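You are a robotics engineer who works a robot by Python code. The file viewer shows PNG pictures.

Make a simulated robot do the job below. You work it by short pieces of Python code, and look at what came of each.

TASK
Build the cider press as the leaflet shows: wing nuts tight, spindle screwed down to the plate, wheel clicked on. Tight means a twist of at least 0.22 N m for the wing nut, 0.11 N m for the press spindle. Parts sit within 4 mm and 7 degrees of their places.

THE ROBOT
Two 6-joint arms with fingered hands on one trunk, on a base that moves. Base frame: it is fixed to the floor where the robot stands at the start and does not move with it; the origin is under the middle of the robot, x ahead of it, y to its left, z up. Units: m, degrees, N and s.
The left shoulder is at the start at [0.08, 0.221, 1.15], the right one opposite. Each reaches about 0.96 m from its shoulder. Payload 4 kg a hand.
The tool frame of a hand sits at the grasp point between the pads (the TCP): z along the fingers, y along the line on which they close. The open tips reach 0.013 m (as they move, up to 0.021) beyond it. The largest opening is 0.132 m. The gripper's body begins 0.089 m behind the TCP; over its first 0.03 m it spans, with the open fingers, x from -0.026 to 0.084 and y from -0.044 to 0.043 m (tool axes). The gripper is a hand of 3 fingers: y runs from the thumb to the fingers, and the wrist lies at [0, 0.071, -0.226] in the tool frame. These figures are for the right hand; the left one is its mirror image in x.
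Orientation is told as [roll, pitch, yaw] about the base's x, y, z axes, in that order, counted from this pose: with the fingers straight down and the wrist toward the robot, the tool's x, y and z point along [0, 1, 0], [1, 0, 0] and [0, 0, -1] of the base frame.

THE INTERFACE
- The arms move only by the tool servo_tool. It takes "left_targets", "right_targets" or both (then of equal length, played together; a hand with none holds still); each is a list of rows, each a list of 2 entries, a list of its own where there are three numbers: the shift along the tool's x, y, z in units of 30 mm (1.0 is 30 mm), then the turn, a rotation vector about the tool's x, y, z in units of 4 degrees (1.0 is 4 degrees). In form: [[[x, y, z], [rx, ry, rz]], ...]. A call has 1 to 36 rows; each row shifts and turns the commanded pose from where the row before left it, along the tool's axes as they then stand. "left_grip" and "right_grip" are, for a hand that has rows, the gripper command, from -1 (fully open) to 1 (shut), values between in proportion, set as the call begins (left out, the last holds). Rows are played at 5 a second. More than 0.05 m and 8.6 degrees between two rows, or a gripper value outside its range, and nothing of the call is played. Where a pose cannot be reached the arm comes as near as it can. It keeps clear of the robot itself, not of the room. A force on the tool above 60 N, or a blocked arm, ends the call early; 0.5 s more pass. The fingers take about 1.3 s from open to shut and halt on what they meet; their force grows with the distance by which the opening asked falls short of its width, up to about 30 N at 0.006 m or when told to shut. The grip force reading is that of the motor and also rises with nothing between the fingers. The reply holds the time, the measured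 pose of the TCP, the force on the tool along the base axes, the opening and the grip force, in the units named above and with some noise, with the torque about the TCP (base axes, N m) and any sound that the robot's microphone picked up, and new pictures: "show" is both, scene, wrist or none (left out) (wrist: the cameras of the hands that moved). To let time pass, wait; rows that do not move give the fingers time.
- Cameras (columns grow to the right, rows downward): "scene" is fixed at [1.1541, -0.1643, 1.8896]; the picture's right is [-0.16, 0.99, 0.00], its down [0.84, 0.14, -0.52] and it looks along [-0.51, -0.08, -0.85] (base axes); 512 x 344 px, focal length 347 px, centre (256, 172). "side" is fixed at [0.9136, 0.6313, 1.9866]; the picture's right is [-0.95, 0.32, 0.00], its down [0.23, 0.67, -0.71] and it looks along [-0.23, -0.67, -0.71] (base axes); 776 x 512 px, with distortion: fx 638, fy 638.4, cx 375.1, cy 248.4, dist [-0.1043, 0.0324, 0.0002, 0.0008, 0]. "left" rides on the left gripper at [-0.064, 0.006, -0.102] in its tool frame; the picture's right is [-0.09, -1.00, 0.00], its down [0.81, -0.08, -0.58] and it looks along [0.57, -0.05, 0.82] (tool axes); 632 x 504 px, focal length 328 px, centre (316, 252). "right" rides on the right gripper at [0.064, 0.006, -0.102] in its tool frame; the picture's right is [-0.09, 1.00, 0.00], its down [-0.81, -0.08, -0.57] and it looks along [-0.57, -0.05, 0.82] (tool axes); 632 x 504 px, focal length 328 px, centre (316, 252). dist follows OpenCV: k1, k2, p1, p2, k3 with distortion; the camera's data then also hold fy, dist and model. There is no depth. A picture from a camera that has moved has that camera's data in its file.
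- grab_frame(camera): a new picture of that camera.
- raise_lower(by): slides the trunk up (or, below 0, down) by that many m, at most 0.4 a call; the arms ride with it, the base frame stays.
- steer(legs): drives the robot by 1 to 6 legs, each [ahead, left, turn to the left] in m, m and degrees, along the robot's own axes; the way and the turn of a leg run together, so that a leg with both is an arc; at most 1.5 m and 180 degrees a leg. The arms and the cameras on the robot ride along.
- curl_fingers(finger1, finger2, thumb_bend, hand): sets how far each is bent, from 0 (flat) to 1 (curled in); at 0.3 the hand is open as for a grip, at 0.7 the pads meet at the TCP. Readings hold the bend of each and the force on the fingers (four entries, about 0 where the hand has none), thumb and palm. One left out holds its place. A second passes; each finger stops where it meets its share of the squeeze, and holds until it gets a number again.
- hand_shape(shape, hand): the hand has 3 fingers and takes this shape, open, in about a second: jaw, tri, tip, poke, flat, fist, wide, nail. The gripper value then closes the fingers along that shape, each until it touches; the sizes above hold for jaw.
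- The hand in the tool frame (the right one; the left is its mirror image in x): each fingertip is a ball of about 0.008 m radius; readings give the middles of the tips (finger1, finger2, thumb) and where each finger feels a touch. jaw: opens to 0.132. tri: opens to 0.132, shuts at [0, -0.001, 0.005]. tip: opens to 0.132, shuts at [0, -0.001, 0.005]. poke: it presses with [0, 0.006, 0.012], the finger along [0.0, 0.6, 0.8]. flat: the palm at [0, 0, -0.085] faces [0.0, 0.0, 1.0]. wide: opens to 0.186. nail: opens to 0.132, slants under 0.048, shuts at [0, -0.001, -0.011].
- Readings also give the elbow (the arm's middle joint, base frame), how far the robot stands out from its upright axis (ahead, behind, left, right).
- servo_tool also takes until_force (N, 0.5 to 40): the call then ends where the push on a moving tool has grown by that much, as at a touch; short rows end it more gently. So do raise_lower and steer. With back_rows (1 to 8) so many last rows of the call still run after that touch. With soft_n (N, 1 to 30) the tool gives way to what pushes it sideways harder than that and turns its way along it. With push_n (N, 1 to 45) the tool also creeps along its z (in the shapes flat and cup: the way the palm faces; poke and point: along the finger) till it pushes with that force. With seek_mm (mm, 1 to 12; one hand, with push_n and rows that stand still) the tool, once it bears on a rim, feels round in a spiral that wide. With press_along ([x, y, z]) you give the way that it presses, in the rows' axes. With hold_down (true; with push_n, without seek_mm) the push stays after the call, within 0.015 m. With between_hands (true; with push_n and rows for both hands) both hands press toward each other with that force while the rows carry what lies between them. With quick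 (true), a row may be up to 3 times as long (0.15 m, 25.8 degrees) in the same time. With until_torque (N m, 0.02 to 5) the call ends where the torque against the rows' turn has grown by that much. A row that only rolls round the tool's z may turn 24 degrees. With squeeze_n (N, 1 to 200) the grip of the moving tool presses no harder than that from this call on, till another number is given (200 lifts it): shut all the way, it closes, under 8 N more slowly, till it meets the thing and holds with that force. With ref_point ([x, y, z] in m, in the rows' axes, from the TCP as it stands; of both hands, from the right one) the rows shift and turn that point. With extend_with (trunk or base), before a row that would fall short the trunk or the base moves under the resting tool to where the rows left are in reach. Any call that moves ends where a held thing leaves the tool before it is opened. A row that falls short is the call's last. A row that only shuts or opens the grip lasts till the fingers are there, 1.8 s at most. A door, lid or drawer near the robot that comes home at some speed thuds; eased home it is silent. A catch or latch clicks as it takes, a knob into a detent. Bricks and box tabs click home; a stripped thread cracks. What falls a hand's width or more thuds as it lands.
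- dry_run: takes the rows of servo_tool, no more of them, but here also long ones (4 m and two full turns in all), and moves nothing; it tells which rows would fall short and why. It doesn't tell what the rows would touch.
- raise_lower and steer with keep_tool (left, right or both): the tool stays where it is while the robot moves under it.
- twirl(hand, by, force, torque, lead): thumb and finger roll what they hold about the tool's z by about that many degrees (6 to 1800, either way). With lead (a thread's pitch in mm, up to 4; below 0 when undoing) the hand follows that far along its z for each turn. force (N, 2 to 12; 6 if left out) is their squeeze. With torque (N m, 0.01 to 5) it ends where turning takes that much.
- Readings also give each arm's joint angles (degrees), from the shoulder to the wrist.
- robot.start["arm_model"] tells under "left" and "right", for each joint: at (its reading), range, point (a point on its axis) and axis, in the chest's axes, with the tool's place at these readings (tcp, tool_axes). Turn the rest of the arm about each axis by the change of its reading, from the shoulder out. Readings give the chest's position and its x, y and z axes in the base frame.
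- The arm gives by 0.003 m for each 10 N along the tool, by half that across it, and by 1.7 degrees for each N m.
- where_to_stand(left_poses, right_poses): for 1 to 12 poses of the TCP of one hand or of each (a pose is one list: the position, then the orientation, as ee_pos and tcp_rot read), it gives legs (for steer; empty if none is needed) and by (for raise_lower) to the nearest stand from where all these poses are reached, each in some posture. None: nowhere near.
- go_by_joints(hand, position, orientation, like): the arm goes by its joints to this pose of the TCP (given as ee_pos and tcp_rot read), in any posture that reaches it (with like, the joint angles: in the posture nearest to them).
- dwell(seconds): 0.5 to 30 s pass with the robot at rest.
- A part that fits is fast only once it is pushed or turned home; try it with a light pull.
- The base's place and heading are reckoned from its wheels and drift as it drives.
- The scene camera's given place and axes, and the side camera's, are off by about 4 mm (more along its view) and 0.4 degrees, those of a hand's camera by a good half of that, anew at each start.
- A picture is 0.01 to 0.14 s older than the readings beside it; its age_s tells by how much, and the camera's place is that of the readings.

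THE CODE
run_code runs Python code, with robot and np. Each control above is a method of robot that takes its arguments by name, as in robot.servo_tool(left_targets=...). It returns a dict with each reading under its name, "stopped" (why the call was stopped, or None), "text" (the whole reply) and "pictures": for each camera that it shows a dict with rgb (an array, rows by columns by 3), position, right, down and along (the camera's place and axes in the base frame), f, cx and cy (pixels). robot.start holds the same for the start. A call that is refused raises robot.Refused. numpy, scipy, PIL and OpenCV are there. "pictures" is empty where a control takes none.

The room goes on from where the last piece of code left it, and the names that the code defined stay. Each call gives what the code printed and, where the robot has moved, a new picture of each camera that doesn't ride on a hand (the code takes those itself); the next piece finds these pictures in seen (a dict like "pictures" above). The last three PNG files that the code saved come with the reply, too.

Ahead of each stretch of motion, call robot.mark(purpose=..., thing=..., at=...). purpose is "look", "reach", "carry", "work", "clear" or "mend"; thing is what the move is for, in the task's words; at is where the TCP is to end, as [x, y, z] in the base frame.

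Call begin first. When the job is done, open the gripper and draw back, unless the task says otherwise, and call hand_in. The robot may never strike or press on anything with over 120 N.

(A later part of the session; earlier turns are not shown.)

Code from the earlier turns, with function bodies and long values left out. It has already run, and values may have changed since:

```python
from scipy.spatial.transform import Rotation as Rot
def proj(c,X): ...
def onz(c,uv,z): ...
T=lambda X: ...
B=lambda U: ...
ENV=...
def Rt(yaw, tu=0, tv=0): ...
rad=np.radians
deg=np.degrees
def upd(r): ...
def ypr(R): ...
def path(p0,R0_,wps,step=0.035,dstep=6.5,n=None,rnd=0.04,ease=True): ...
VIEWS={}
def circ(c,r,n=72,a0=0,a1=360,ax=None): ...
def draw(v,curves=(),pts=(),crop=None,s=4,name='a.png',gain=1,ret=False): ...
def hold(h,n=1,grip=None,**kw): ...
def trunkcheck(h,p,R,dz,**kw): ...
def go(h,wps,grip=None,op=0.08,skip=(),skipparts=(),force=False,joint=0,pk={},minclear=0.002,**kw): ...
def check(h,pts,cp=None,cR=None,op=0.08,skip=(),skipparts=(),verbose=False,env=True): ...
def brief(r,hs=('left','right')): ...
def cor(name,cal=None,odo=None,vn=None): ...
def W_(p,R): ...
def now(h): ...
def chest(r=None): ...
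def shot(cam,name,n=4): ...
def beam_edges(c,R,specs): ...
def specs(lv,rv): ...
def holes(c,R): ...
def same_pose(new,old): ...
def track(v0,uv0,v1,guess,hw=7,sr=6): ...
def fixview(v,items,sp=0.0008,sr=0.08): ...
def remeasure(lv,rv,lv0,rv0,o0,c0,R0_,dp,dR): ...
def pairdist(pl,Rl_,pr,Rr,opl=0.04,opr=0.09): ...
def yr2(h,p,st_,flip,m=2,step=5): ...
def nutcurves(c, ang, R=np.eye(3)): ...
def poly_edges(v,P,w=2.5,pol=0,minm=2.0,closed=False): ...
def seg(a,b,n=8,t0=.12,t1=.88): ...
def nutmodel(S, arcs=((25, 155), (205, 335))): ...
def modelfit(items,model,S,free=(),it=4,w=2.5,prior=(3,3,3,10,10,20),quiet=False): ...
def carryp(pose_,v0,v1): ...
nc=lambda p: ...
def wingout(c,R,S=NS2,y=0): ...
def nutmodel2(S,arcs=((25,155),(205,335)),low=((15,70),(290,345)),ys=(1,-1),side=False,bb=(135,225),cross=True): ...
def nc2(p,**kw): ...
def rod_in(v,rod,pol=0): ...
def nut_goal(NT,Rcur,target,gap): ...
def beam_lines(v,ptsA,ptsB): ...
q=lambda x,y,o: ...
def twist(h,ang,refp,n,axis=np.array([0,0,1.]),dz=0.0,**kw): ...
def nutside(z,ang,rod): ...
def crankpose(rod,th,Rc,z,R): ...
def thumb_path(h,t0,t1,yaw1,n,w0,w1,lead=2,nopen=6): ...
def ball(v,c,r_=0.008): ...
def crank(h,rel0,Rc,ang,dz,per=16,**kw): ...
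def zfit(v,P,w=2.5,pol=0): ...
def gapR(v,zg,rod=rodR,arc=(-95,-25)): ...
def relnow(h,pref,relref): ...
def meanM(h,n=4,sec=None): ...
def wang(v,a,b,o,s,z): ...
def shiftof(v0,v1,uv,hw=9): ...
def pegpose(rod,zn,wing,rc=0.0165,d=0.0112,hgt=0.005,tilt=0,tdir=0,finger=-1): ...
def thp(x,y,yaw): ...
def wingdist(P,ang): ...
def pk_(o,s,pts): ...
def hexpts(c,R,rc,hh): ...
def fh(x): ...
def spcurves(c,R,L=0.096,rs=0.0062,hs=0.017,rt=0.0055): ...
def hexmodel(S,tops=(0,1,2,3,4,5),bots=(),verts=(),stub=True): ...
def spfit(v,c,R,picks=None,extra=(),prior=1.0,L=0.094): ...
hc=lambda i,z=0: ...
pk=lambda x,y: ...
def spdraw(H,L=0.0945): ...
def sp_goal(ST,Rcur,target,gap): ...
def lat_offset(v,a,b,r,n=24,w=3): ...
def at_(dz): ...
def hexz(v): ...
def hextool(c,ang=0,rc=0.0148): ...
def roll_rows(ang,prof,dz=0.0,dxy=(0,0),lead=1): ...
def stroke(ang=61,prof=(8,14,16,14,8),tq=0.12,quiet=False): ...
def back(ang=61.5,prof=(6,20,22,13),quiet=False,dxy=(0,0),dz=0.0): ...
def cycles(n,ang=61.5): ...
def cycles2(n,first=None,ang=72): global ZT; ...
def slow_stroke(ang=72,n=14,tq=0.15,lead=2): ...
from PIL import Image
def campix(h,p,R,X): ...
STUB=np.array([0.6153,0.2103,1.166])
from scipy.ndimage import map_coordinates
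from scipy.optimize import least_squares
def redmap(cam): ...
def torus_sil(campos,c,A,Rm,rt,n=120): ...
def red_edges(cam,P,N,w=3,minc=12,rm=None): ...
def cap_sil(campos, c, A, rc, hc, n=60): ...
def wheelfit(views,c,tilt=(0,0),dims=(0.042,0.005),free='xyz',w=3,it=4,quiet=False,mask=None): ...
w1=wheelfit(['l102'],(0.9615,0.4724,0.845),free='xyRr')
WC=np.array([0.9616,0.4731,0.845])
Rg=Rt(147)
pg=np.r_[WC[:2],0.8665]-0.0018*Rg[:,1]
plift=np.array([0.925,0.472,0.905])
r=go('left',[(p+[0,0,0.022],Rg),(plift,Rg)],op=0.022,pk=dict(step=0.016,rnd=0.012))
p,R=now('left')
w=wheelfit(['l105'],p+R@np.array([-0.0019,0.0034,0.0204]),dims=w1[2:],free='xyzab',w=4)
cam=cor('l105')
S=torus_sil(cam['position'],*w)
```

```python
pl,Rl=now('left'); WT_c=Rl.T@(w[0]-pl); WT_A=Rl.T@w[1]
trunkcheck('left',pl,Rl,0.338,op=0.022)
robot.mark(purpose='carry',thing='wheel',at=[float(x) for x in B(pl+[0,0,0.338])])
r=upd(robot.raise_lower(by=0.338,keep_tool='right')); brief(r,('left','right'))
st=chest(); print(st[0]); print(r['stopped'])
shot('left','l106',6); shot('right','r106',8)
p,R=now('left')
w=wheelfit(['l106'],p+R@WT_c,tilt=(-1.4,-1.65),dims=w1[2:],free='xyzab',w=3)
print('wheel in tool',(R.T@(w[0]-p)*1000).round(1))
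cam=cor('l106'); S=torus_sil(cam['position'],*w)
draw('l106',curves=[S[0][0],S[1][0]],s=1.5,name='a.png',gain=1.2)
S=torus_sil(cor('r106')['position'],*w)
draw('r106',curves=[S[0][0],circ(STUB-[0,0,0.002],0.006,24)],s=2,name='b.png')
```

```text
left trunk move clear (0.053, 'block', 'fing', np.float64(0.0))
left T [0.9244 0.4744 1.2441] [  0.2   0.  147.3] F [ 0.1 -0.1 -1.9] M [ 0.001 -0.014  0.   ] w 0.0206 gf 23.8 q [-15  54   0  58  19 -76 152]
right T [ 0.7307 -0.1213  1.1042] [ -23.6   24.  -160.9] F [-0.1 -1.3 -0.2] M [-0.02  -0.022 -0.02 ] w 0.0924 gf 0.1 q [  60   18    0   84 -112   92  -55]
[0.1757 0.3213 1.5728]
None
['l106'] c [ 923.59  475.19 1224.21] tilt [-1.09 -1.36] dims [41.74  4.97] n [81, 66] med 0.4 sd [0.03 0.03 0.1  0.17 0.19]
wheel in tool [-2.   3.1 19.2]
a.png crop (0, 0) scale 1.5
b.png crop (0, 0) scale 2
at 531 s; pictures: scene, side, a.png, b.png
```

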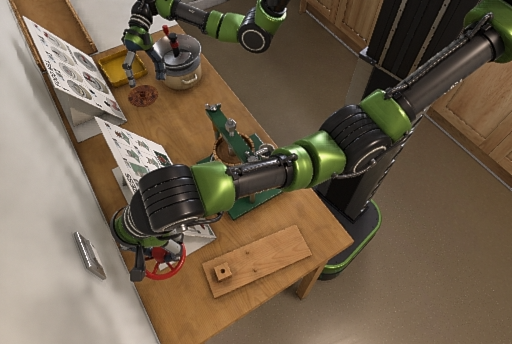

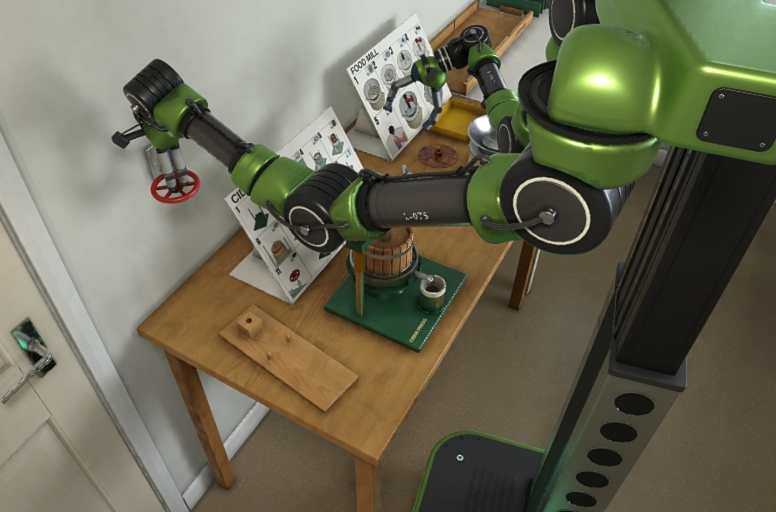

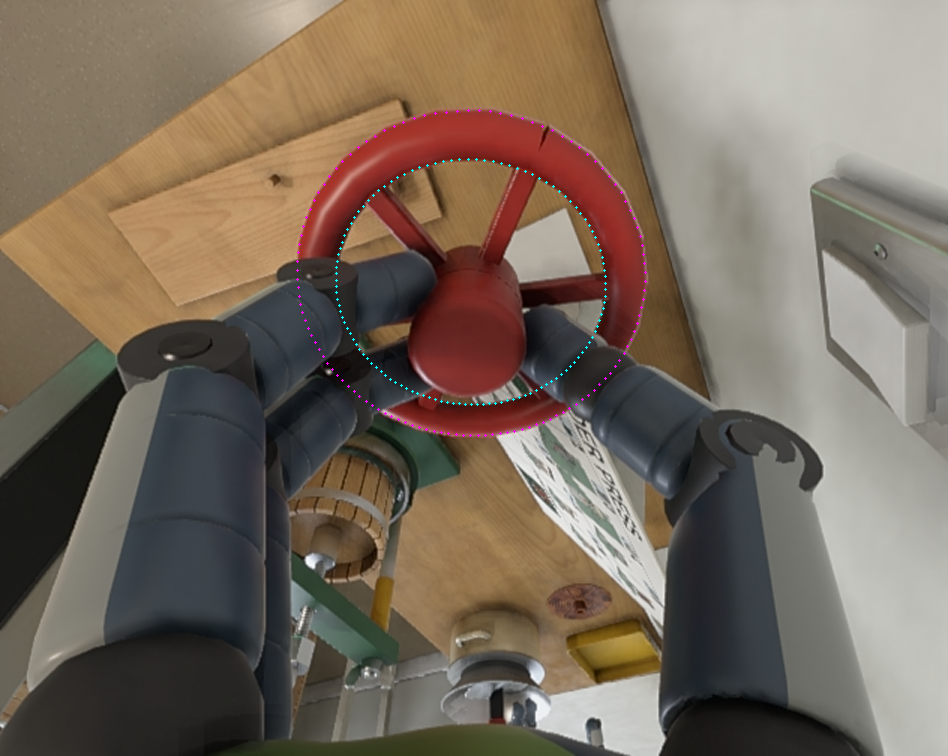

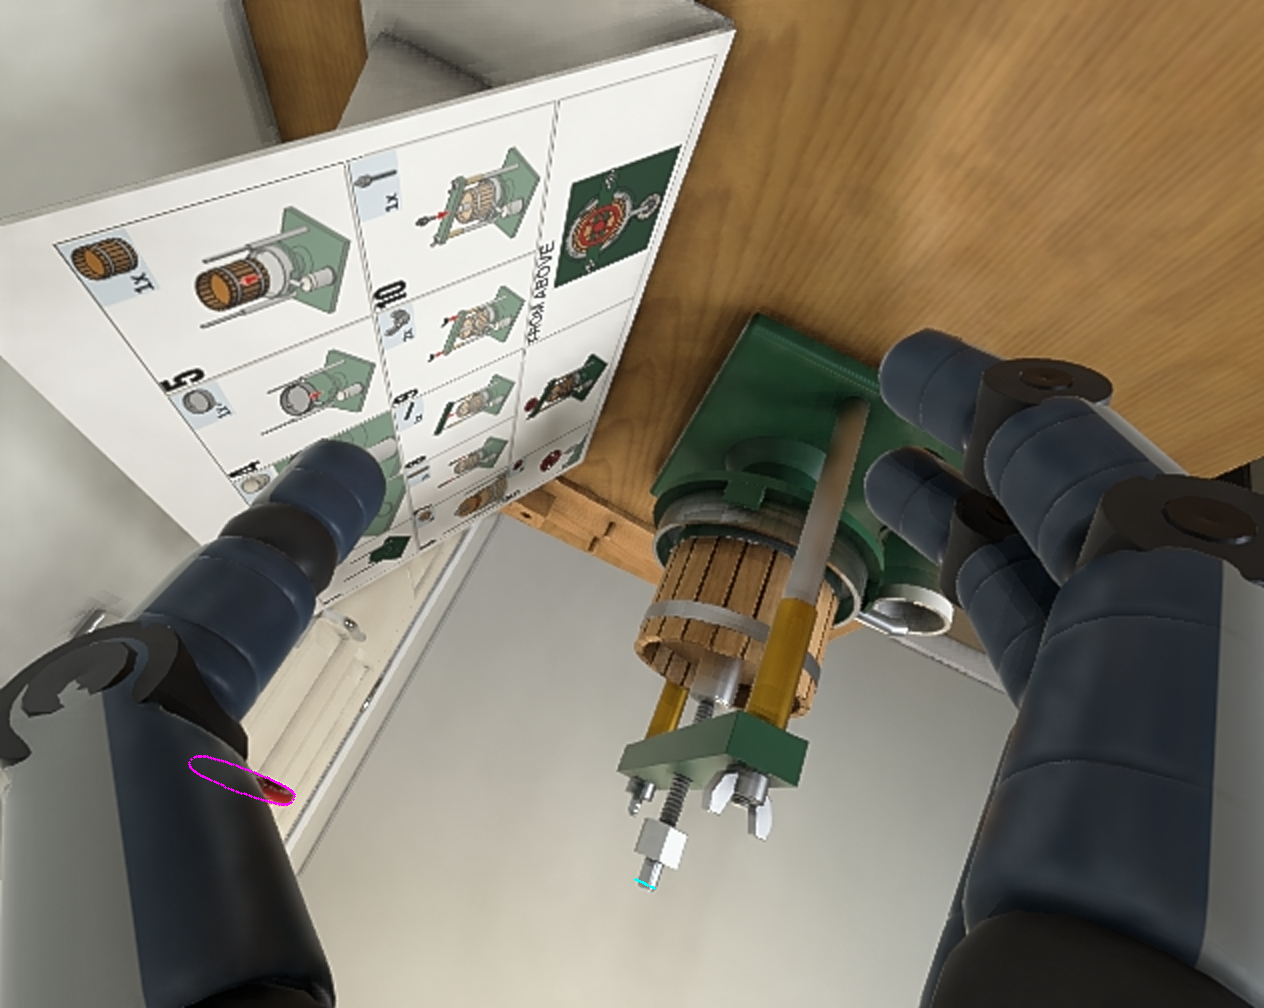

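```python
def tcp_of(v):
    return W_(*VIEWS[v]['tcp'])
wf=wheelfit(['l103'],(0.96188,0.47327,0.845),dims=w1[2:],free='xyzab',w=2)
for v,ww in (('l103',wf),('l106',w)):
    cam=cor(v); M=np.array([cam['right'],cam['down'],cam['along']])
    p_,R_=tcp_of(v)
    print(v,'in tool',(R_.T@(ww[0]-p_)*1000).round(1),'axis in tool',deg(R_.T@ww[1][:,2]).round(1),' cam in tool',(R_.T@(cam['position']-p_)*1000).round(1),'in cam',(M@(ww[0]-cam['position'])*1000).round(1),deg(M@ww[1][:,2]).round(2))
```

```text
['l103'] c [961.89 473.39 845.66] tilt [ 0.68 -0.03] dims [41.74  4.97] n [91, 43] med 0.3 sd [0.03 0.03 0.11 0.14 0.15]
l103 in tool [-0.8  1.8 19.8] axis in tool [  0.8  -0.3 -57.3]  cam in tool [ -62.3    7.9 -103.5] in cam [  0.1 -20.4 136.4] [  0.19  33.61 -46.4 ]
l106 in tool [-1.9  3.5 19.9] axis in tool [  0.    1.7 -57.3]  cam in tool [ -62.7    8.1 -102.7] in cam [ -1.1 -20.6 135.3] [ -1.85  32.81 -46.94]
at 531 s; pictures: none, as the robot has not moved
```

```python
WT_c=np.array([-0.0017,0.0034,0.0203]); WT_n=np.array([rad(-0.5),rad(1.9),-1.0]); WT_n/=np.linalg.norm(WT_n)
def level(R):
    n=R@WT_n; ax=np.cross(n,[0,0,1.]); return Rot.from_rotvec(ax).as_matrix()@R
Rh=level(Rt(98)); print(ypr(Rh))
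wc_h=np.r_[STUB[:2],1.166+0.012+0.005]
ph=wc_h-Rh@WT_c; print(ph)
p,R=now('left')
pts=path(p,R,[(ph+[0.035,0.03,0.022],level(Rt(104))),(ph,Rh)],step=0.038,dstep=6.5,rnd=0.025)
check('left',pts,op=0.022)
worst=9
for q,S_ in pts:
    P=circ(q+S_@WT_c,0.042,24); P=np.r_[P,circ(q+S_@WT_c,0.009,6),circ(q+S_@WT_c,0.025,12)]
    worst=min(worst,min((f(P)-0.005).min() for k,f in ENV.items()))
print('wheel clearance',worst)
robot.mark(purpose='carry',thing='wheel',at=[float(x) for x in B(ph)])
if worst>0.008:
    r=go('left',[(ph+[0.035,0.03,0.022],level(Rt(104))),(ph,Rh)],op=0.022,pk=dict(step=0.038,dstep=6.5,rnd=0.025))
shot('left','l107',8); shot('right','r107',8)
p,R=now('left')
w=wheelfit(['l107'],p+R@WT_c,dims=w1[2:],free='xyzab',w=3)
cam=cor('l107'); S=torus_sil(cam['position'],*w)
draw('l107',curves=[S[0][0],S[1][0]],crop=(170,60,470,340),s=3.5,name='a.png',gain=1.3)
S=torus_sil(cor('r107')['position'],*w); uv=proj(cor('r107'),STUB)[0]
draw('r107',curves=[S[0][0],circ(STUB-[0,0,0.002],0.006,24)],crop=(uv[0]-60,uv[1]-60,uv[0]+60,uv[1]+55),s=8,name='b.png')
```

```text
[-0.5  -1.9  98.01]
[0.614  0.206  1.2032]
left rows 13 margin 15 max dq 8 clear (0.027, 'spindle', 'fing', 12) q end [-47.  25.   0. 103.  26. -98. 144.]
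wheel clearance 0.012157143768173485
left rows 13 margin 15 max dq 8 clear (0.027, 'spindle', 'fing', 12) q end [-47.  25.   0. 103.  26. -98. 144.]
left T [0.6133 0.2077 1.2031] [-0.6 -2.  98. ] F [-0.   0.6 -0.7] M [0.028 0.002 0.02 ] w 0.0205 gf 23.8 q [-47  25   0 104  26 -99 144]
  at [0.6129 0.2076 1.2041] [-0.54 -2.06 97.73] err mm [-1.1  1.6  0.9]
['l107'] c [ 614.65  211.46 1185.21] tilt [ 0.94 -0.91] dims [41.74  4.97] n [75, 61] med 0.44 sd [0.02 0.03 0.11 0.24 0.13]
a.png crop (170, 60) scale 3.5
b.png crop (262, 383) scale 8
at 535 s; pictures: scene, side, a.png, b.png
```

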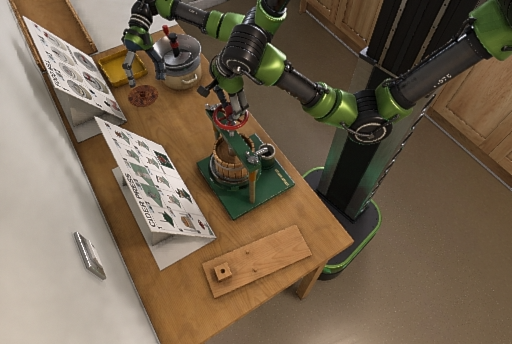

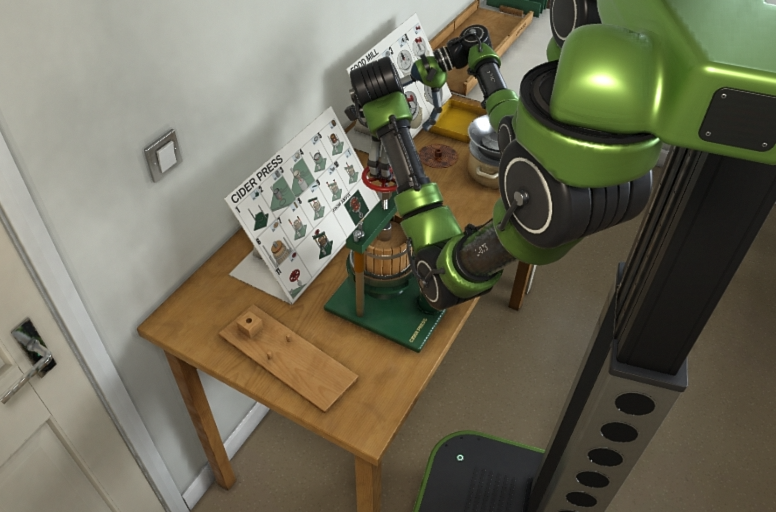

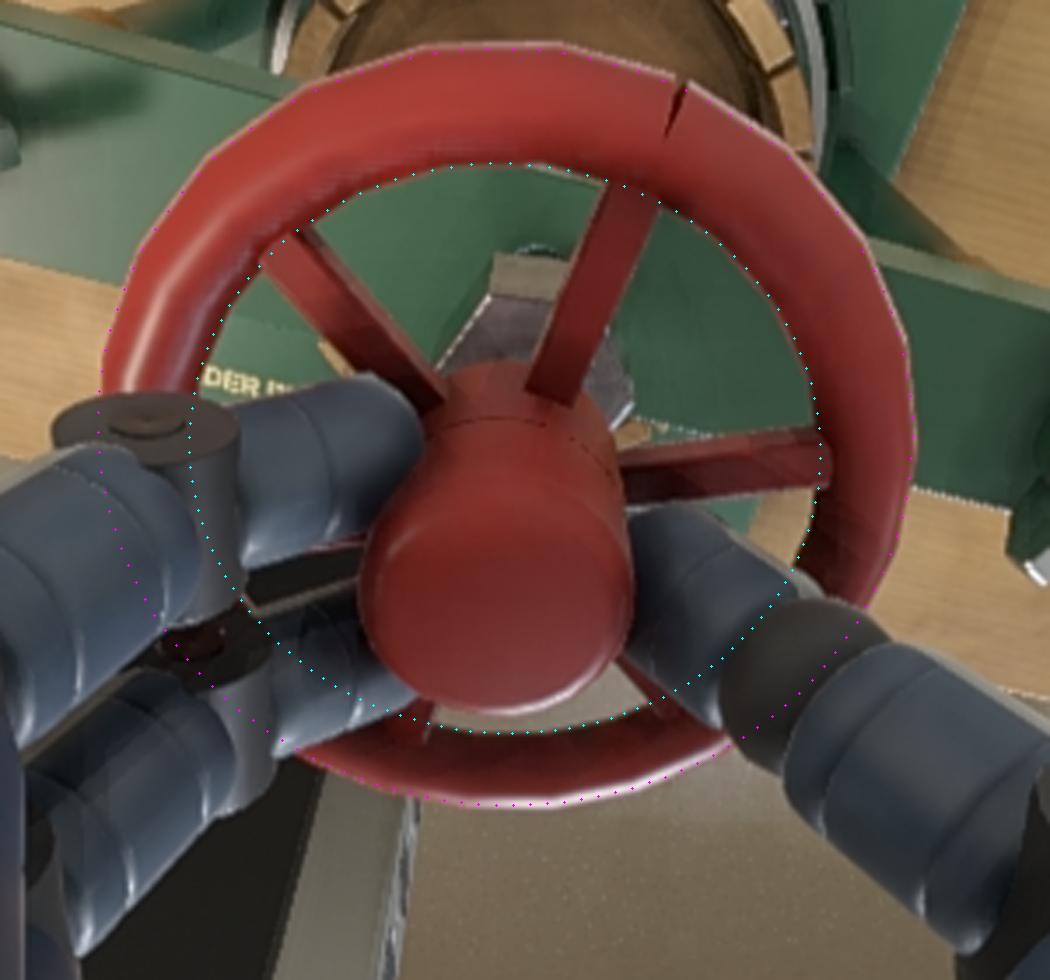

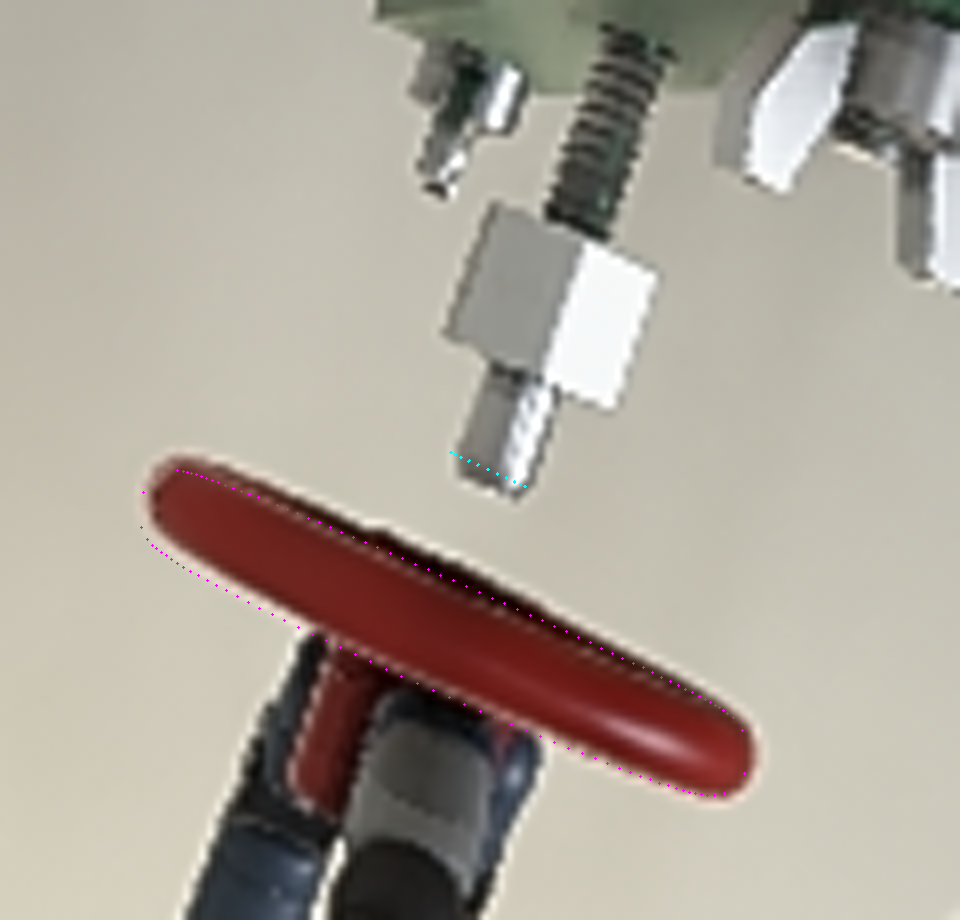

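```python
from scipy.spatial import ConvexHull
def hull_fit(v,c,A,w=2.5,quiet=False,Rm=0.04174,rt=0.005,ends=0.018):
    cam=cor(v); rm=redmap(cam); d=c-cam['position']; d[2]=0; d/=np.linalg.norm(d); e=np.cross(d,[0,0,1.])
    ph,th=np.meshgrid(np.linspace(0,2*np.pi,180,endpoint=False),np.linspace(0,2*np.pi,48,endpoint=False))
    def surf(x):
        loc=np.c_[((Rm+x[4]*1e-3+(rt+x[5]*1e-3)*np.cos(th))*np.cos(ph)).ravel(),((Rm+x[4]*1e-3+(rt+x[5]*1e-3)*np.cos(th))*np.sin(ph)).ravel(),((rt+x[5]*1e-3)*np.sin(th)).ravel()]
        return c+e*x[0]*1e-3+[0,0,x[1]*1e-3]+loc@(Rot.from_rotvec(rad(x[2])*d+rad(x[3])*e).as_matrix()@A).T
    x=np.zeros(6); lum=cam['rgb'][...,1]
    for it in range(4):
        P=surf(x); Q=proj(cam,P); H=ConvexHull(Q).vertices; obs=[]; last=None
        for j,i in enumerate(H):
            if last is not None and np.linalg.norm(Q[i]-last)<0.8: continue
            last=Q[i]; t=Q[H[(j+2)%len(H)]]-Q[H[j-2]]; nn=np.array([t[1],-t[0]])/np.linalg.norm(t)
            if abs((P[i]-c)@e)<ends: continue
            ww=w if it<2 else 1.5; s=np.arange(-ww,ww+.01,0.1); q=Q[i]+s[:,None]*nn-0.5
            f=map_coordinates(lum,[q[:,1],q[:,0]],order=3,prefilter=False); g=np.gradient(f,0.1); k=g.argmax()
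            if 0<k<len(s)-1 and g[k]>12: obs.append((i,Q[i]+s[k]*nn,nn))
        ii=np.array([o[0] for o in obs]); uv=np.array([o[1] for o in obs]); nn=np.array([o[2] for o in obs])
        s=least_squares(lambda y:np.r_[((proj(cam,surf(y)[ii])-uv)*nn).sum(1),0.05*y[:3],0.5*y[3],0.3*y[4:]],x,loss='soft_l1',f_scale=0.3); x=s.x
    cc=c+e*x[0]*1e-3+[0,0,x[1]*1e-3]; AA=Rot.from_rotvec(rad(x[2])*d+rad(x[3])*e).as_matrix()@A
    if not quiet: print('hull',v,'e',e.round(3),'c',(cc*1000).round(2),'axis deg',deg(AA[:2,2]).round(2),'x',x.round(2),'n',len(ii),'med',np.median(np.abs(s.fun)).round(2))
    P=surf(x); return cc,AA,e,P[ConvexHull(proj(cam,P)).vertices]
cc,AA,e,HP=hull_fit('r107',w[0]+[0,0,-0.0015],np.eye(3))
SP0=np.array([0.6148,0.2103])
for nm,z0,z1,rr in (('stub',1.153,1.163,0.006),('hex',1.132,1.148,0.0135),('thread',1.104,1.127,0.0052)):
    e2,co=lat_offset('r107',np.r_[SP0,z0],np.r_[SP0,z1],rr,w=2.2); print(nm,e2.round(3),co.round(2),'wheel lateral',((cc[:2]-SP0)@e2[:2]*1000).round(2))
uv=proj(cor('r107'),STUB)[0]
draw('r107',curves=[HP,circ(np.r_[SP0,1.164],0.006,24),circ(np.r_[SP0,1.150],0.0135,24),circ(np.r_[SP0,1.130],0.0135,24)],crop=(uv[0]-60,uv[1]-60,uv[0]+60,uv[1]+55),s=8,name='b.png')
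cam=cor('l107')
V=[onz(cam,(310.0,144.3),1.150),onz(cam,(351.1,174.9),1.150),onz(cam,(311.4,132.9),1.130)]
print(np.round(V,4), np.linalg.norm(V[0]-V[1]))
draw('l107',crop=(280,115,370,195),s=11,name='a.png',gain=1.5)
```

```text
hull r107 e [ 0.967  0.254 -0.   ] c [ 613.92  211.27 1183.99] axis deg [ 0.11 -0.3 ] x [-0.75  0.28  0.03  0.32 -0.05  0.11] n 105 med 0.09
stub [ 0.967  0.254 -0.   ] [ 0.11  0.33 -0.71] wheel lateral -0.61
hex [ 0.967  0.254 -0.   ] [-0.45 -0.3   0.32] wheel lateral -0.61
thread [ 0.967  0.254 -0.   ] [-0.41 -0.37 -0.04] wheel lateral -0.61
b.png crop (262, 383) scale 8
[[0.6268 0.2177 1.15  ]
 [0.617  0.1943 1.15  ]
 [0.6269 0.218  1.13  ]] 0.02535216955627116
a.png crop (280, 115) scale 11
at 535 s; pictures: b.png, a.png
```

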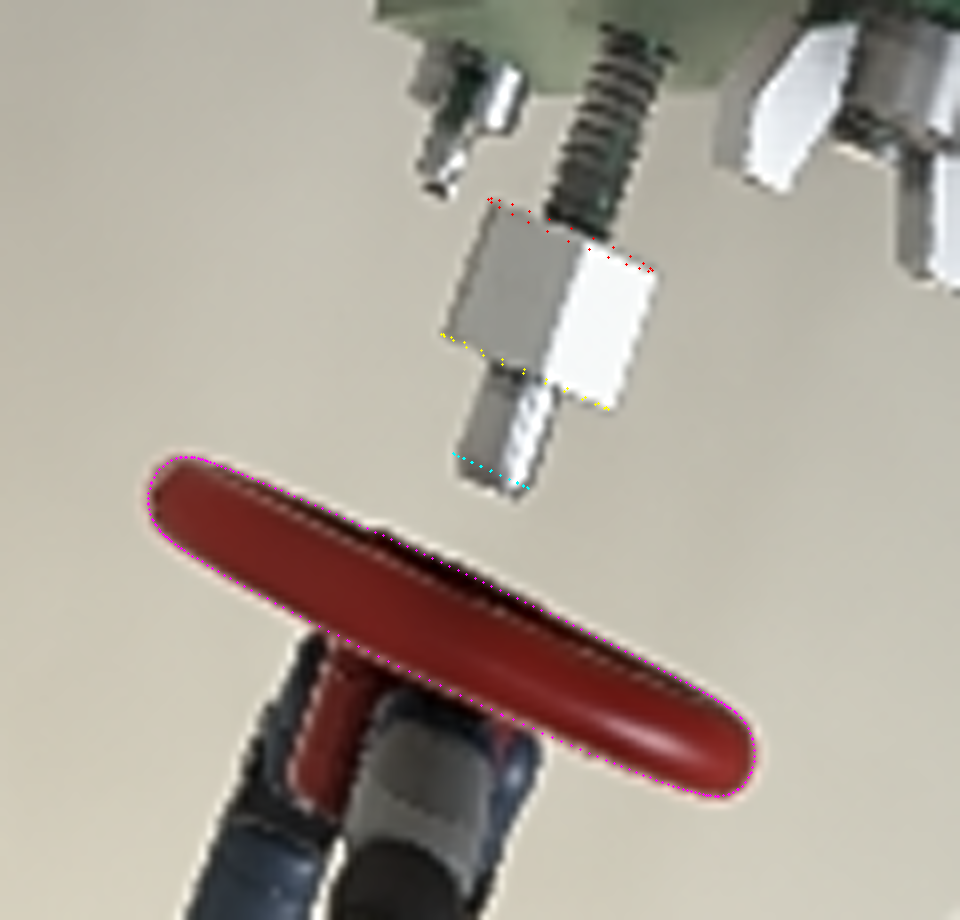

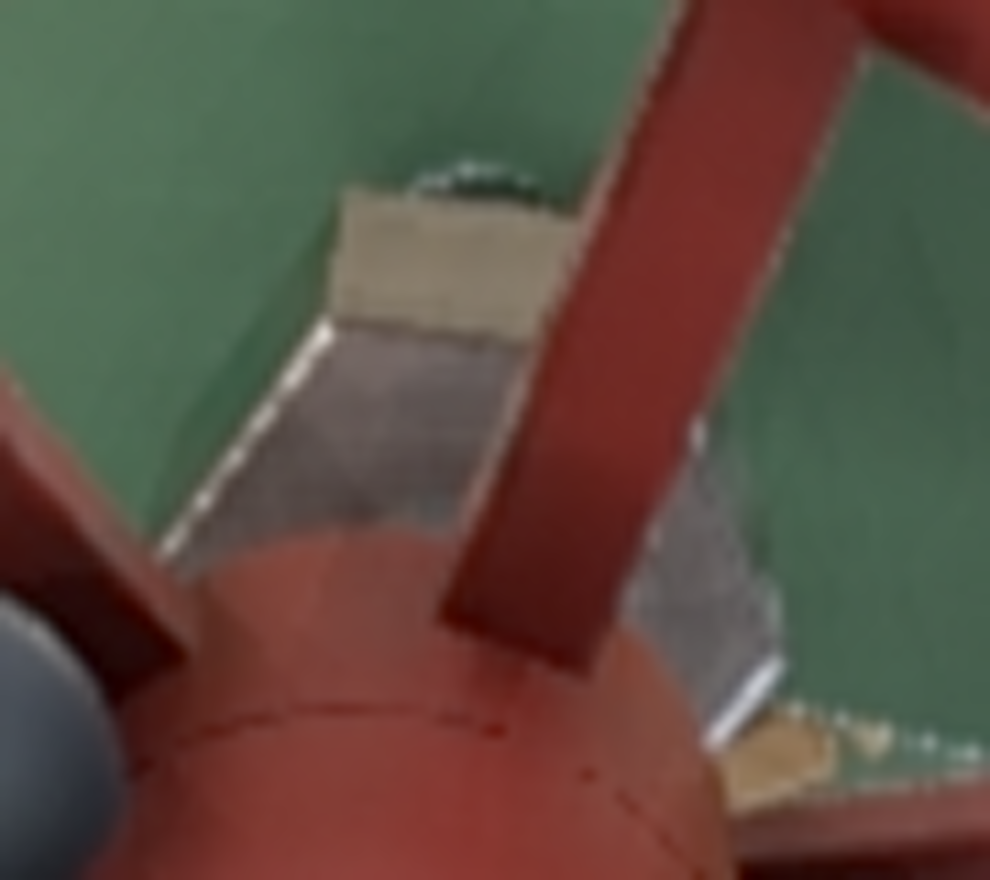

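```python
def hexc(v,a,b,z=1.150):
    cam=cor(v); A_=onz(cam,a,z); B_=onz(cam,b,z); ch=(B_-A_)[:2]; L=np.linalg.norm(ch); n_=np.array([ch[1],-ch[0]])/L
    if n_[0]>0: n_=-n_
    return (A_+B_)[:2]/2+n_*L/np.sqrt(3)/2,L/np.sqrt(3)
hc,hr=hexc('l107',(309.5,144.1),(351.4,175.2)); print(hc.round(4),hr)
eL=np.cross([0,0,1.],cam['position']-w[0])[:2]; eL/=np.linalg.norm(eL)
d=np.linalg.solve(np.array([e[:2],eL]),[-0.00035,(w[0][:2]-hc)@eL]); print('wheel minus stub',(d*1000).round(2))
p,R=now('left')
def relrows(h,ds):
    p,R=now(h); return [[[float(x) for x in R.T@np.array(q)/0.03],[0,0,0]] for q in ds]
robot.mark(purpose='carry',thing='wheel',at=[float(x) for x in B(p+np.r_[-d,-0.0095])])
r=upd(robot.servo_tool(left_targets=relrows('left',[np.r_[-d*0.6,-0.005],np.r_[-d*0.4,-0.0045]]),until_force=3)); brief(r,('left',))
shot('left','l108',8); shot('right','r108',8)
p,R=now('left')
w=wheelfit(['l108'],p+R@WT_c,dims=w1[2:],free='xyzab',w=3)
cc,AA,e,HP=hull_fit('r108',w[0]+[0,0,-0.0012],np.eye(3))
for nm,z0,z1,rr in (('stub',1.153,1.163,0.006),('hex',1.132,1.148,0.0135),('thread',1.104,1.127,0.0052)):
    e2,co=lat_offset('r108',np.r_[SP0,z0],np.r_[SP0,z1],rr,w=2.2); print(nm,e2.round(3),co.round(2),'wheel lateral',((cc[:2]-SP0)@e2[:2]*1000).round(2))
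draw('r108',curves=[HP],crop=(uv[0]-60,uv[1]-60,uv[0]+60,uv[1]+55),s=8,name='b.png')
draw('l108',crop=(280,115,370,195),s=11,name='a.png',gain=1.5)
```

```text
[0.615  0.2089] 0.014906331959955794
wheel minus stub [-1.    2.44]
left T [0.6133 0.2065 1.1942] [-0.5 -2.  98. ] F [ 0.   0.  -1.3] M [-0.036  0.005  0.   ] w 0.0207 gf 24.1 q [-47  25   0 102  26 -97 144]
['l108'] c [ 616.84  208.56 1176.39] tilt [ 1.38 -0.76] dims [41.74  4.97] n [72, 62] med 0.35 sd [0.02 0.03 0.1  0.21 0.13]
hull r108 e [ 0.968  0.251 -0.   ] c [ 614.65  208.   1175.58] axis deg [-0.12 -0.31] x [-2.26  0.39 -0.19  0.27 -0.28  0.02] n 103 med 0.1
stub [ 0.967  0.254 -0.   ] [ 0.07  0.3  -0.74] wheel lateral -0.73
hex [ 0.967  0.254 -0.   ] [-0.53 -0.39  0.32] wheel lateral -0.73
thread [ 0.967  0.254 -0.   ] [-0.54 -0.45 -0.04] wheel lateral -0.73
b.png crop (262, 383) scale 8
a.png crop (280, 115) scale 11
at 536 s; pictures: scene, side, b.png, a.png
```

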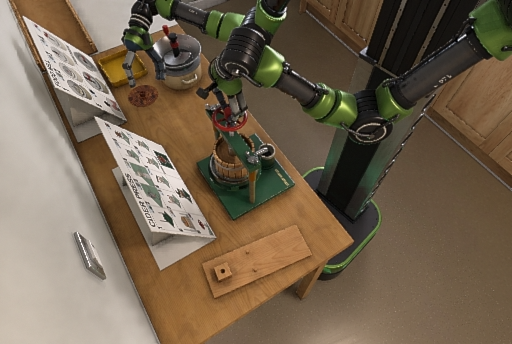

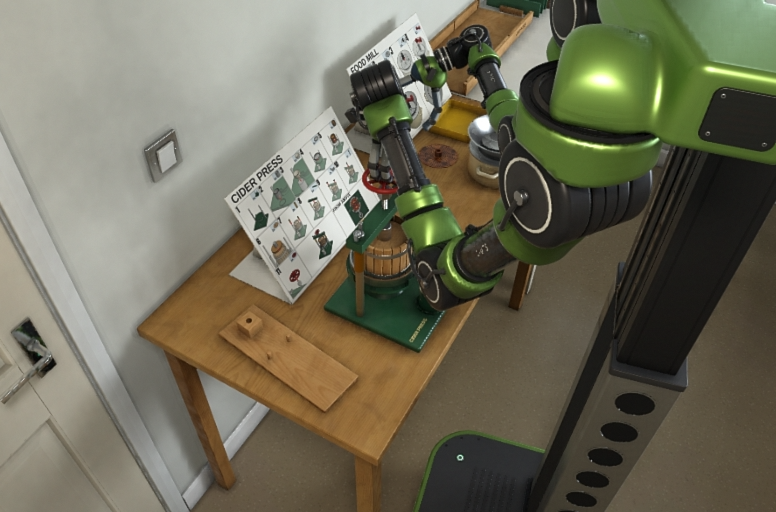

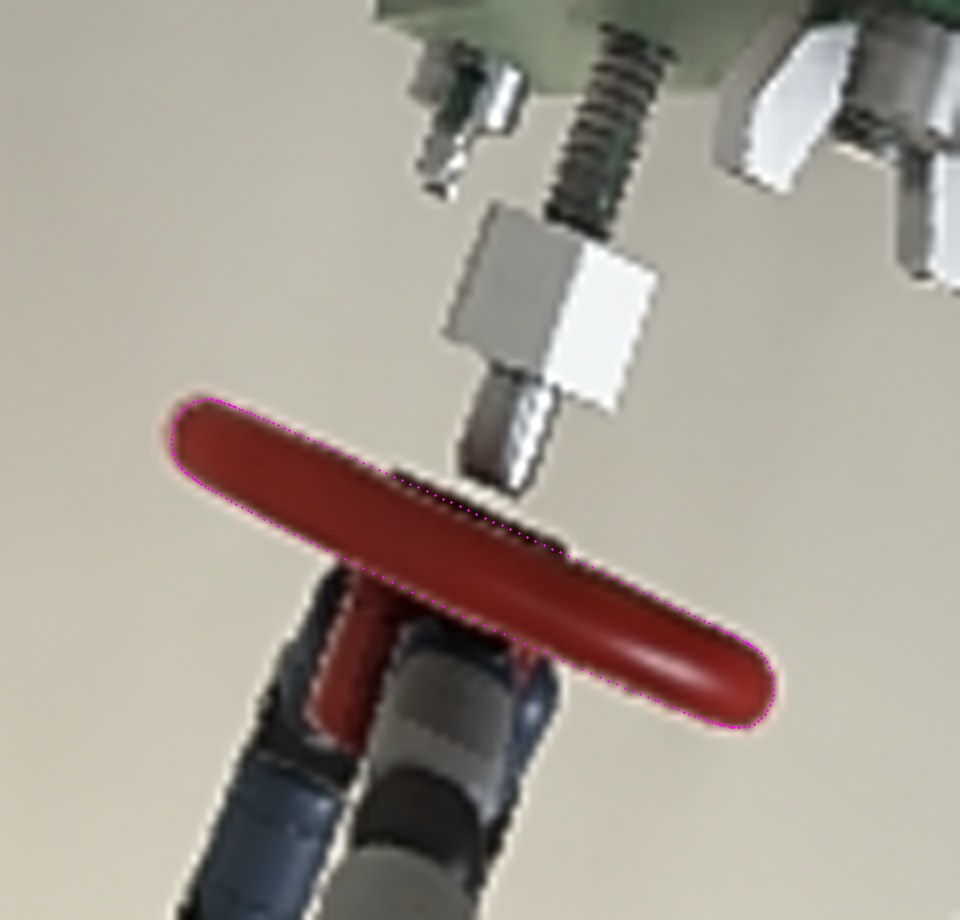

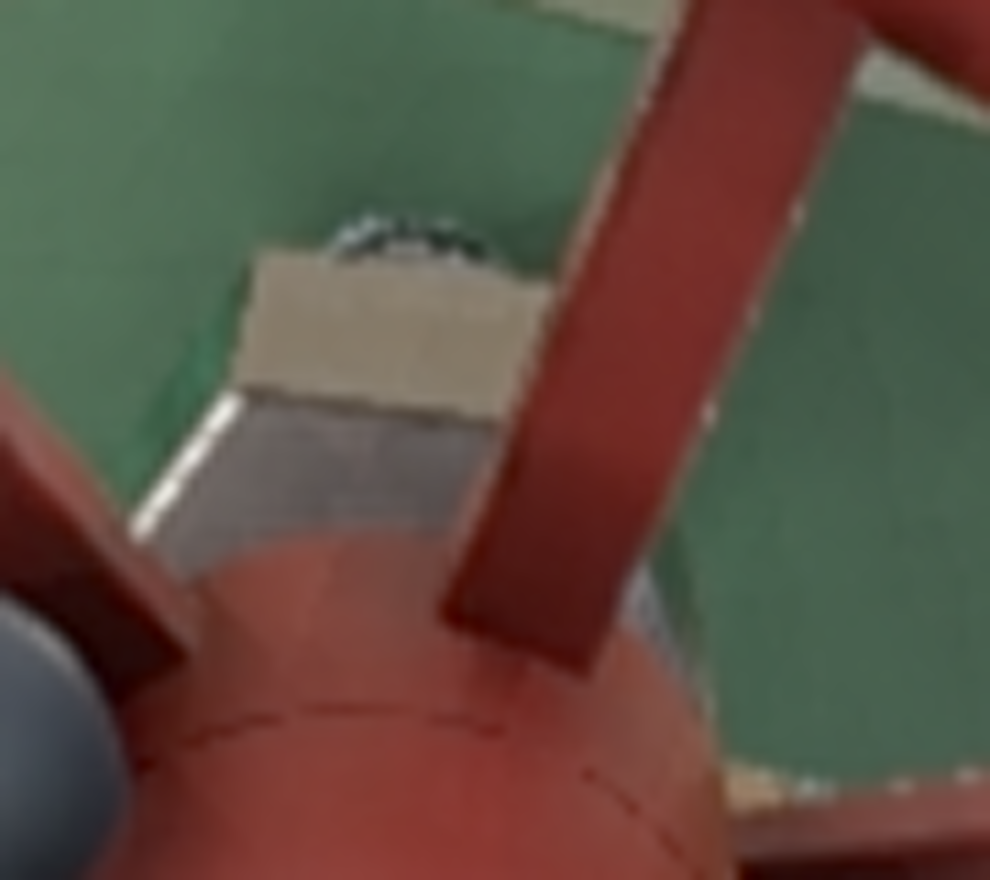

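```python
dv_=onz(cor('l107'),(309.5,144.1),1.150)[:2]-hc
hc2=onz(cor('l108'),(300.9,150.3),1.150)[:2]-dv_
print(hc2.round(4),w[0].round(4))
d=np.linalg.solve(np.array([e[:2],eL]),[-0.0004,(w[0][:2]-hc2)@eL]); print('wheel minus stub',(d*1000).round(2))
if np.abs(d).max()<0.0015:
    p,R=now('left'); zhov=p[2]
    robot.mark(purpose='carry',thing='wheel',at=[float(x) for x in B(p+np.r_[-d,-0.018])])
    r=upd(robot.servo_tool(left_targets=relrows('left',[np.r_[-d,-0.0015]]+[np.array([0,0,-0.002])]*10,),until_force=4)); brief(r,('left',)); print(r['stopped'])
    p2,_=now('left'); print('sank mm',((p-p2)*1000).round(1))
    shot('left','l109',6); shot('right','r109',8)
    w=wheelfit(['l109'],p2+R@WT_c,dims=w1[2:],free='xyzab',w=3)
    cc,AA,e,HP=hull_fit('r109',w[0]+[0,0,-0.001],np.eye(3))
    draw('r109',curves=[HP],crop=(uv[0]-60,uv[1]-60,uv[0]+60,uv[1]+55),s=8,name='b.png')
    draw('l109',crop=(170,60,470,340),s=3.5,name='a.png',gain=1.3)
```

```text
[0.6161 0.2094] [0.6168 0.2086 1.1764]
wheel minus stub [-0.16 -0.96]
STOPPED: stopped in row 11 (left hand): the force on the tool changed by as much as was asked; the commanded pose now lies on the row's line, as far along as the tool got
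left T [0.6128 0.2082 1.1765] [-0.4 -2.  97.9] F [-1.9  1.4 -1.8] M [-0.086  0.009  0.01 ] w 0.0209 gf 23.7 q [-47  23   0 101  26 -95 143]
['heard: snap']
stopped in row 11 (left hand): the force on the tool changed by as much as was asked; the commanded pose now lies on the row's line, as far along as the tool got
sank mm [ 0.7  0.2 17.6]
['l109'] c [ 616.06  208.15 1158.87] tilt [ 0.32 -1.22] dims [41.74  4.97] n [73, 61] med 0.38 sd [0.02 0.03 0.1  0.21 0.14]
hull r109 e [ 0.968  0.253 -0.   ] c [ 614.98  207.87 1158.27] axis deg [ 0.11 -0.06] x [-1.11  0.4   0.09  0.09 -0.53  0.18] n 101 med 0.08
b.png crop (262, 383) scale 8
a.png crop (170, 60) scale 3.5
at 538 s; pictures: scene, side, b.png, a.png
```

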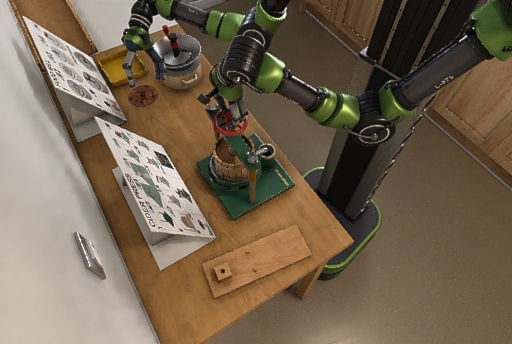

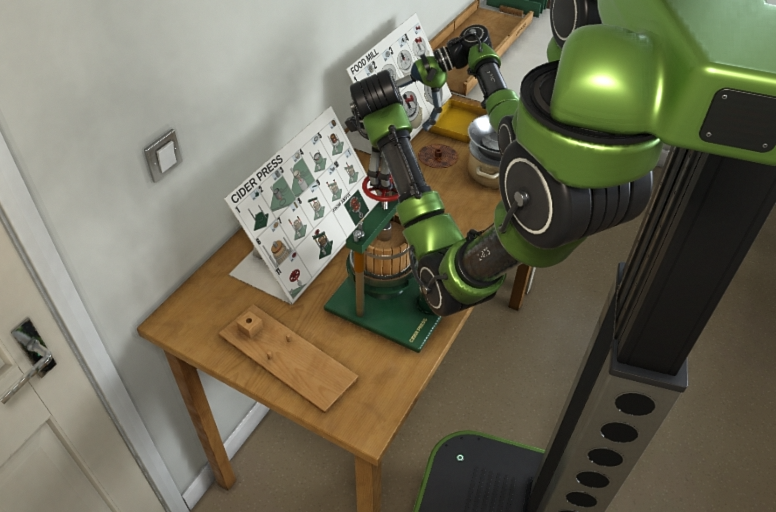

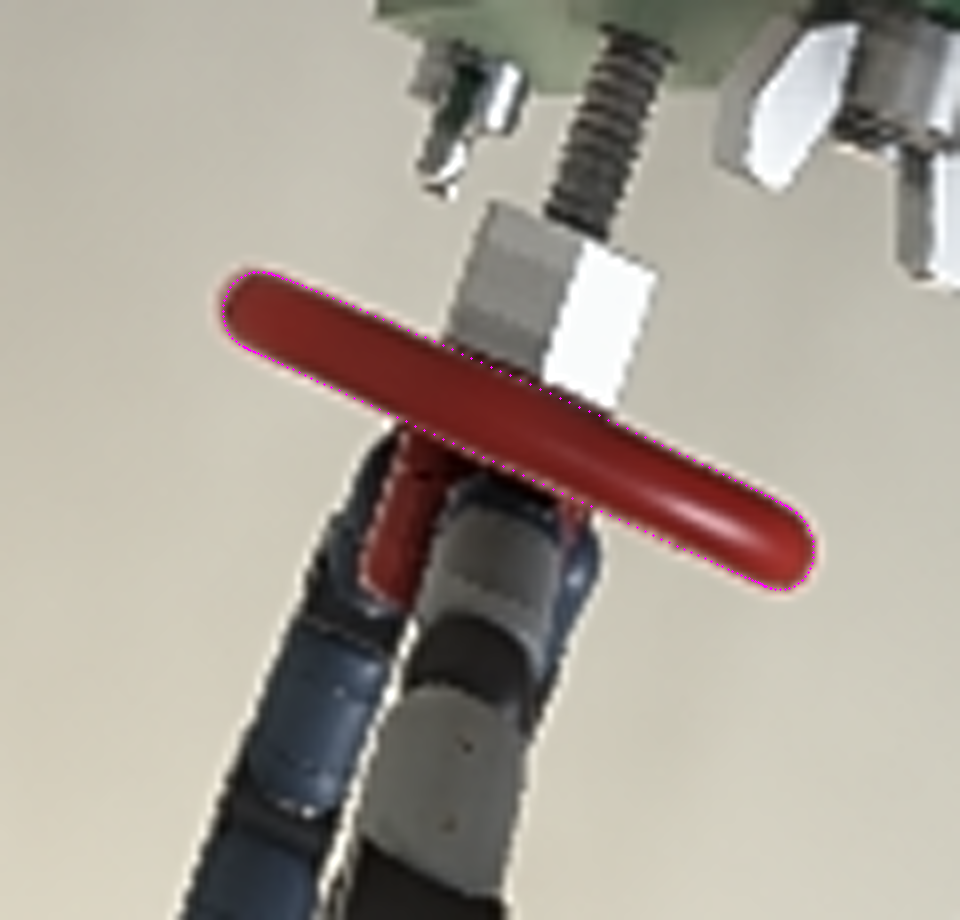

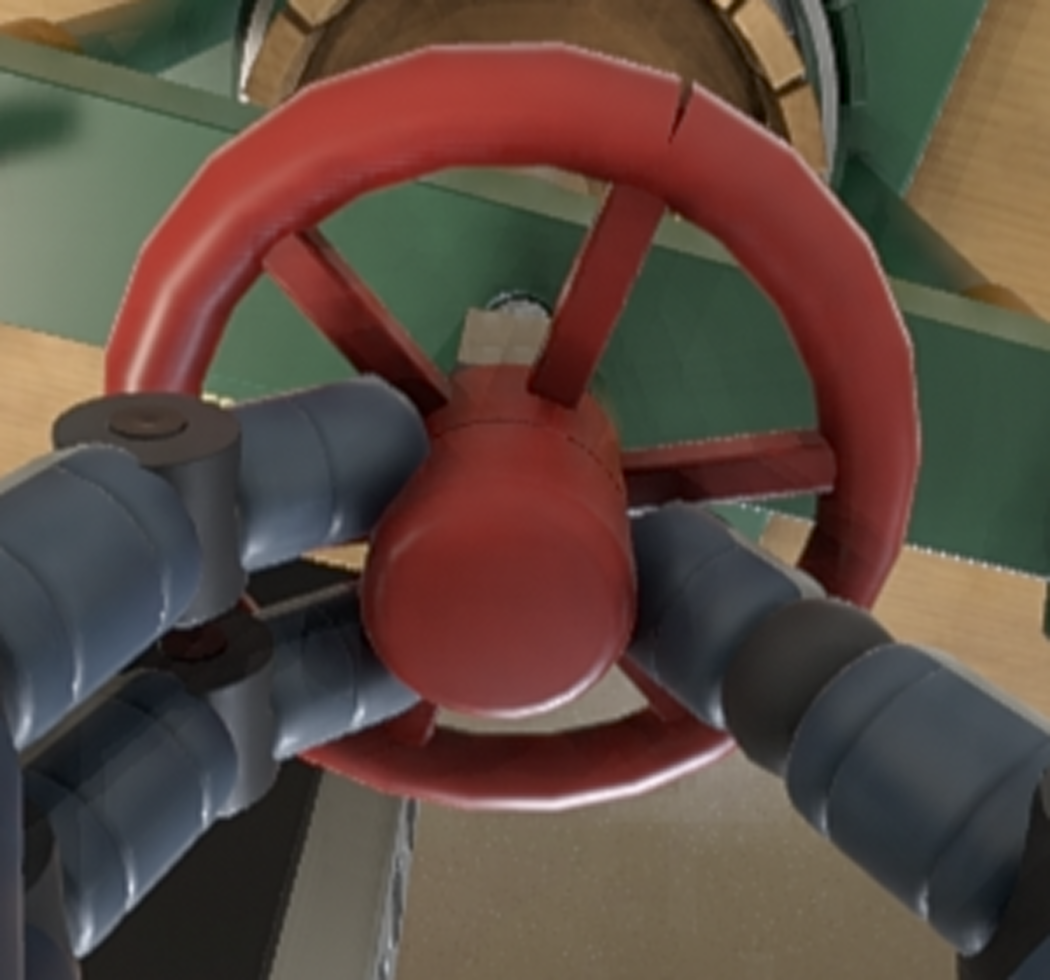

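```python
p,R=now('left')
robot.mark(purpose='work',thing='wheel',at=[float(x) for x in B(p)])
def wz(nm):
    shot('right',nm,8); c_,A_,e_,H_=hull_fit(nm,cc,np.eye(3)); return c_
r=upd(robot.servo_tool(left_targets=relrows('left',[np.array([0,0,-0.0012])]*5),until_force=10)); brief(r,('left',))
Fp=T(r['left_contact_force'])[2]; c1=wz('r110'); print('press',Fp)
```

```text
left T [0.6129 0.2081 1.176 ] [-0.6 -1.7 98. ] F [-3.4  0.7  6.8] M [-0.077 -0.012 -0.02 ] w 0.0212 gf 23.7 q [-47  23   0 101  26 -95 142]
hull r110 e [ 0.968  0.252 -0.   ] c [ 614.3   207.69 1157.35] axis deg [-0.07 -0.01] x [-0.7  -0.92 -0.07 -0.   -0.51  0.14] n 95 med 0.1
press 6.8
at 539 s; pictures: scene, side
```

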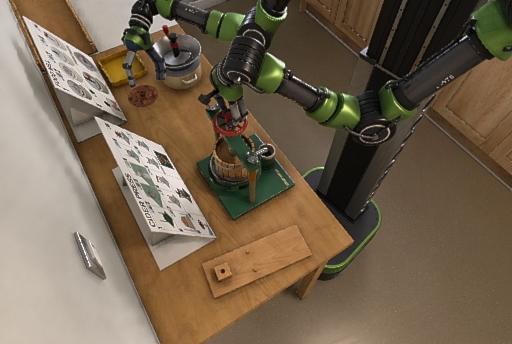

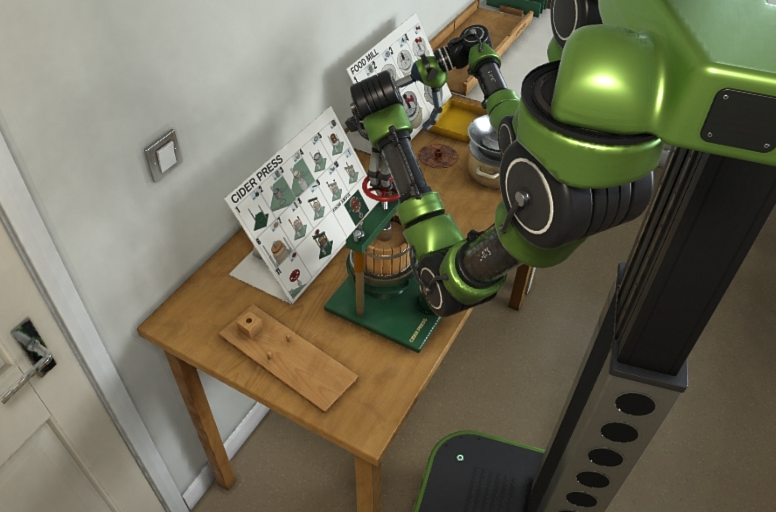

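```python
r=upd(robot.servo_tool(left_targets=relrows('left',[np.array([0,0,0.002])]*2+[np.array([0,0,0.0012])]*3+[np.zeros(3)]*2),until_force=11)); brief(r,('left',))
print([l for l in r['text'].split('\n') if 'mean' in l or 'heard' in l])
c2=wz('r111')
ims=[draw(v,crop=(uv[0]-45,uv[1]-45,uv[0]+48,uv[1]+20),s=7,ret=True) for v in ('r108','r109','r110','r111')]
hh=min(i.shape[0] for i in ims); ww_=min(i.shape[1] for i in ims); ims=[i[:hh,:ww_] for i in ims]
Image.fromarray(np.vstack([np.hstack(ims[:2]),np.hstack(ims[2:])])).save('a.png')
for v,c_ in (('r109',cc),('r110',c1),('r111',c2)): print(v,proj(cor(v),c_).round(2))
```

```text
left T [0.6128 0.2082 1.1768] [-0.4 -2.  98. ] F [-2.8  0.1 -7.5] M [-0.115  0.021 -0.03 ] w 0.0212 gf 23.9 q [-47  23   0 101  26 -95 143]
['left_mean force: [-1.5, 1.9, -6.34]', 'right_mean force: [0.06, 0.28, 0.04]']
hull r111 e [ 0.966  0.259 -0.   ] c [ 616.53  208.28 1158.09] axis deg [-0.02 -0.18] x [ 1.61 -0.18 -0.07  0.17 -0.46  0.13] n 94 med 0.08
r109 [[326.   436.35]]
r110 [[325.66 435.88]]
r111 [[326.08 436.25]]
at 541 s; pictures: scene, side, a.png
```

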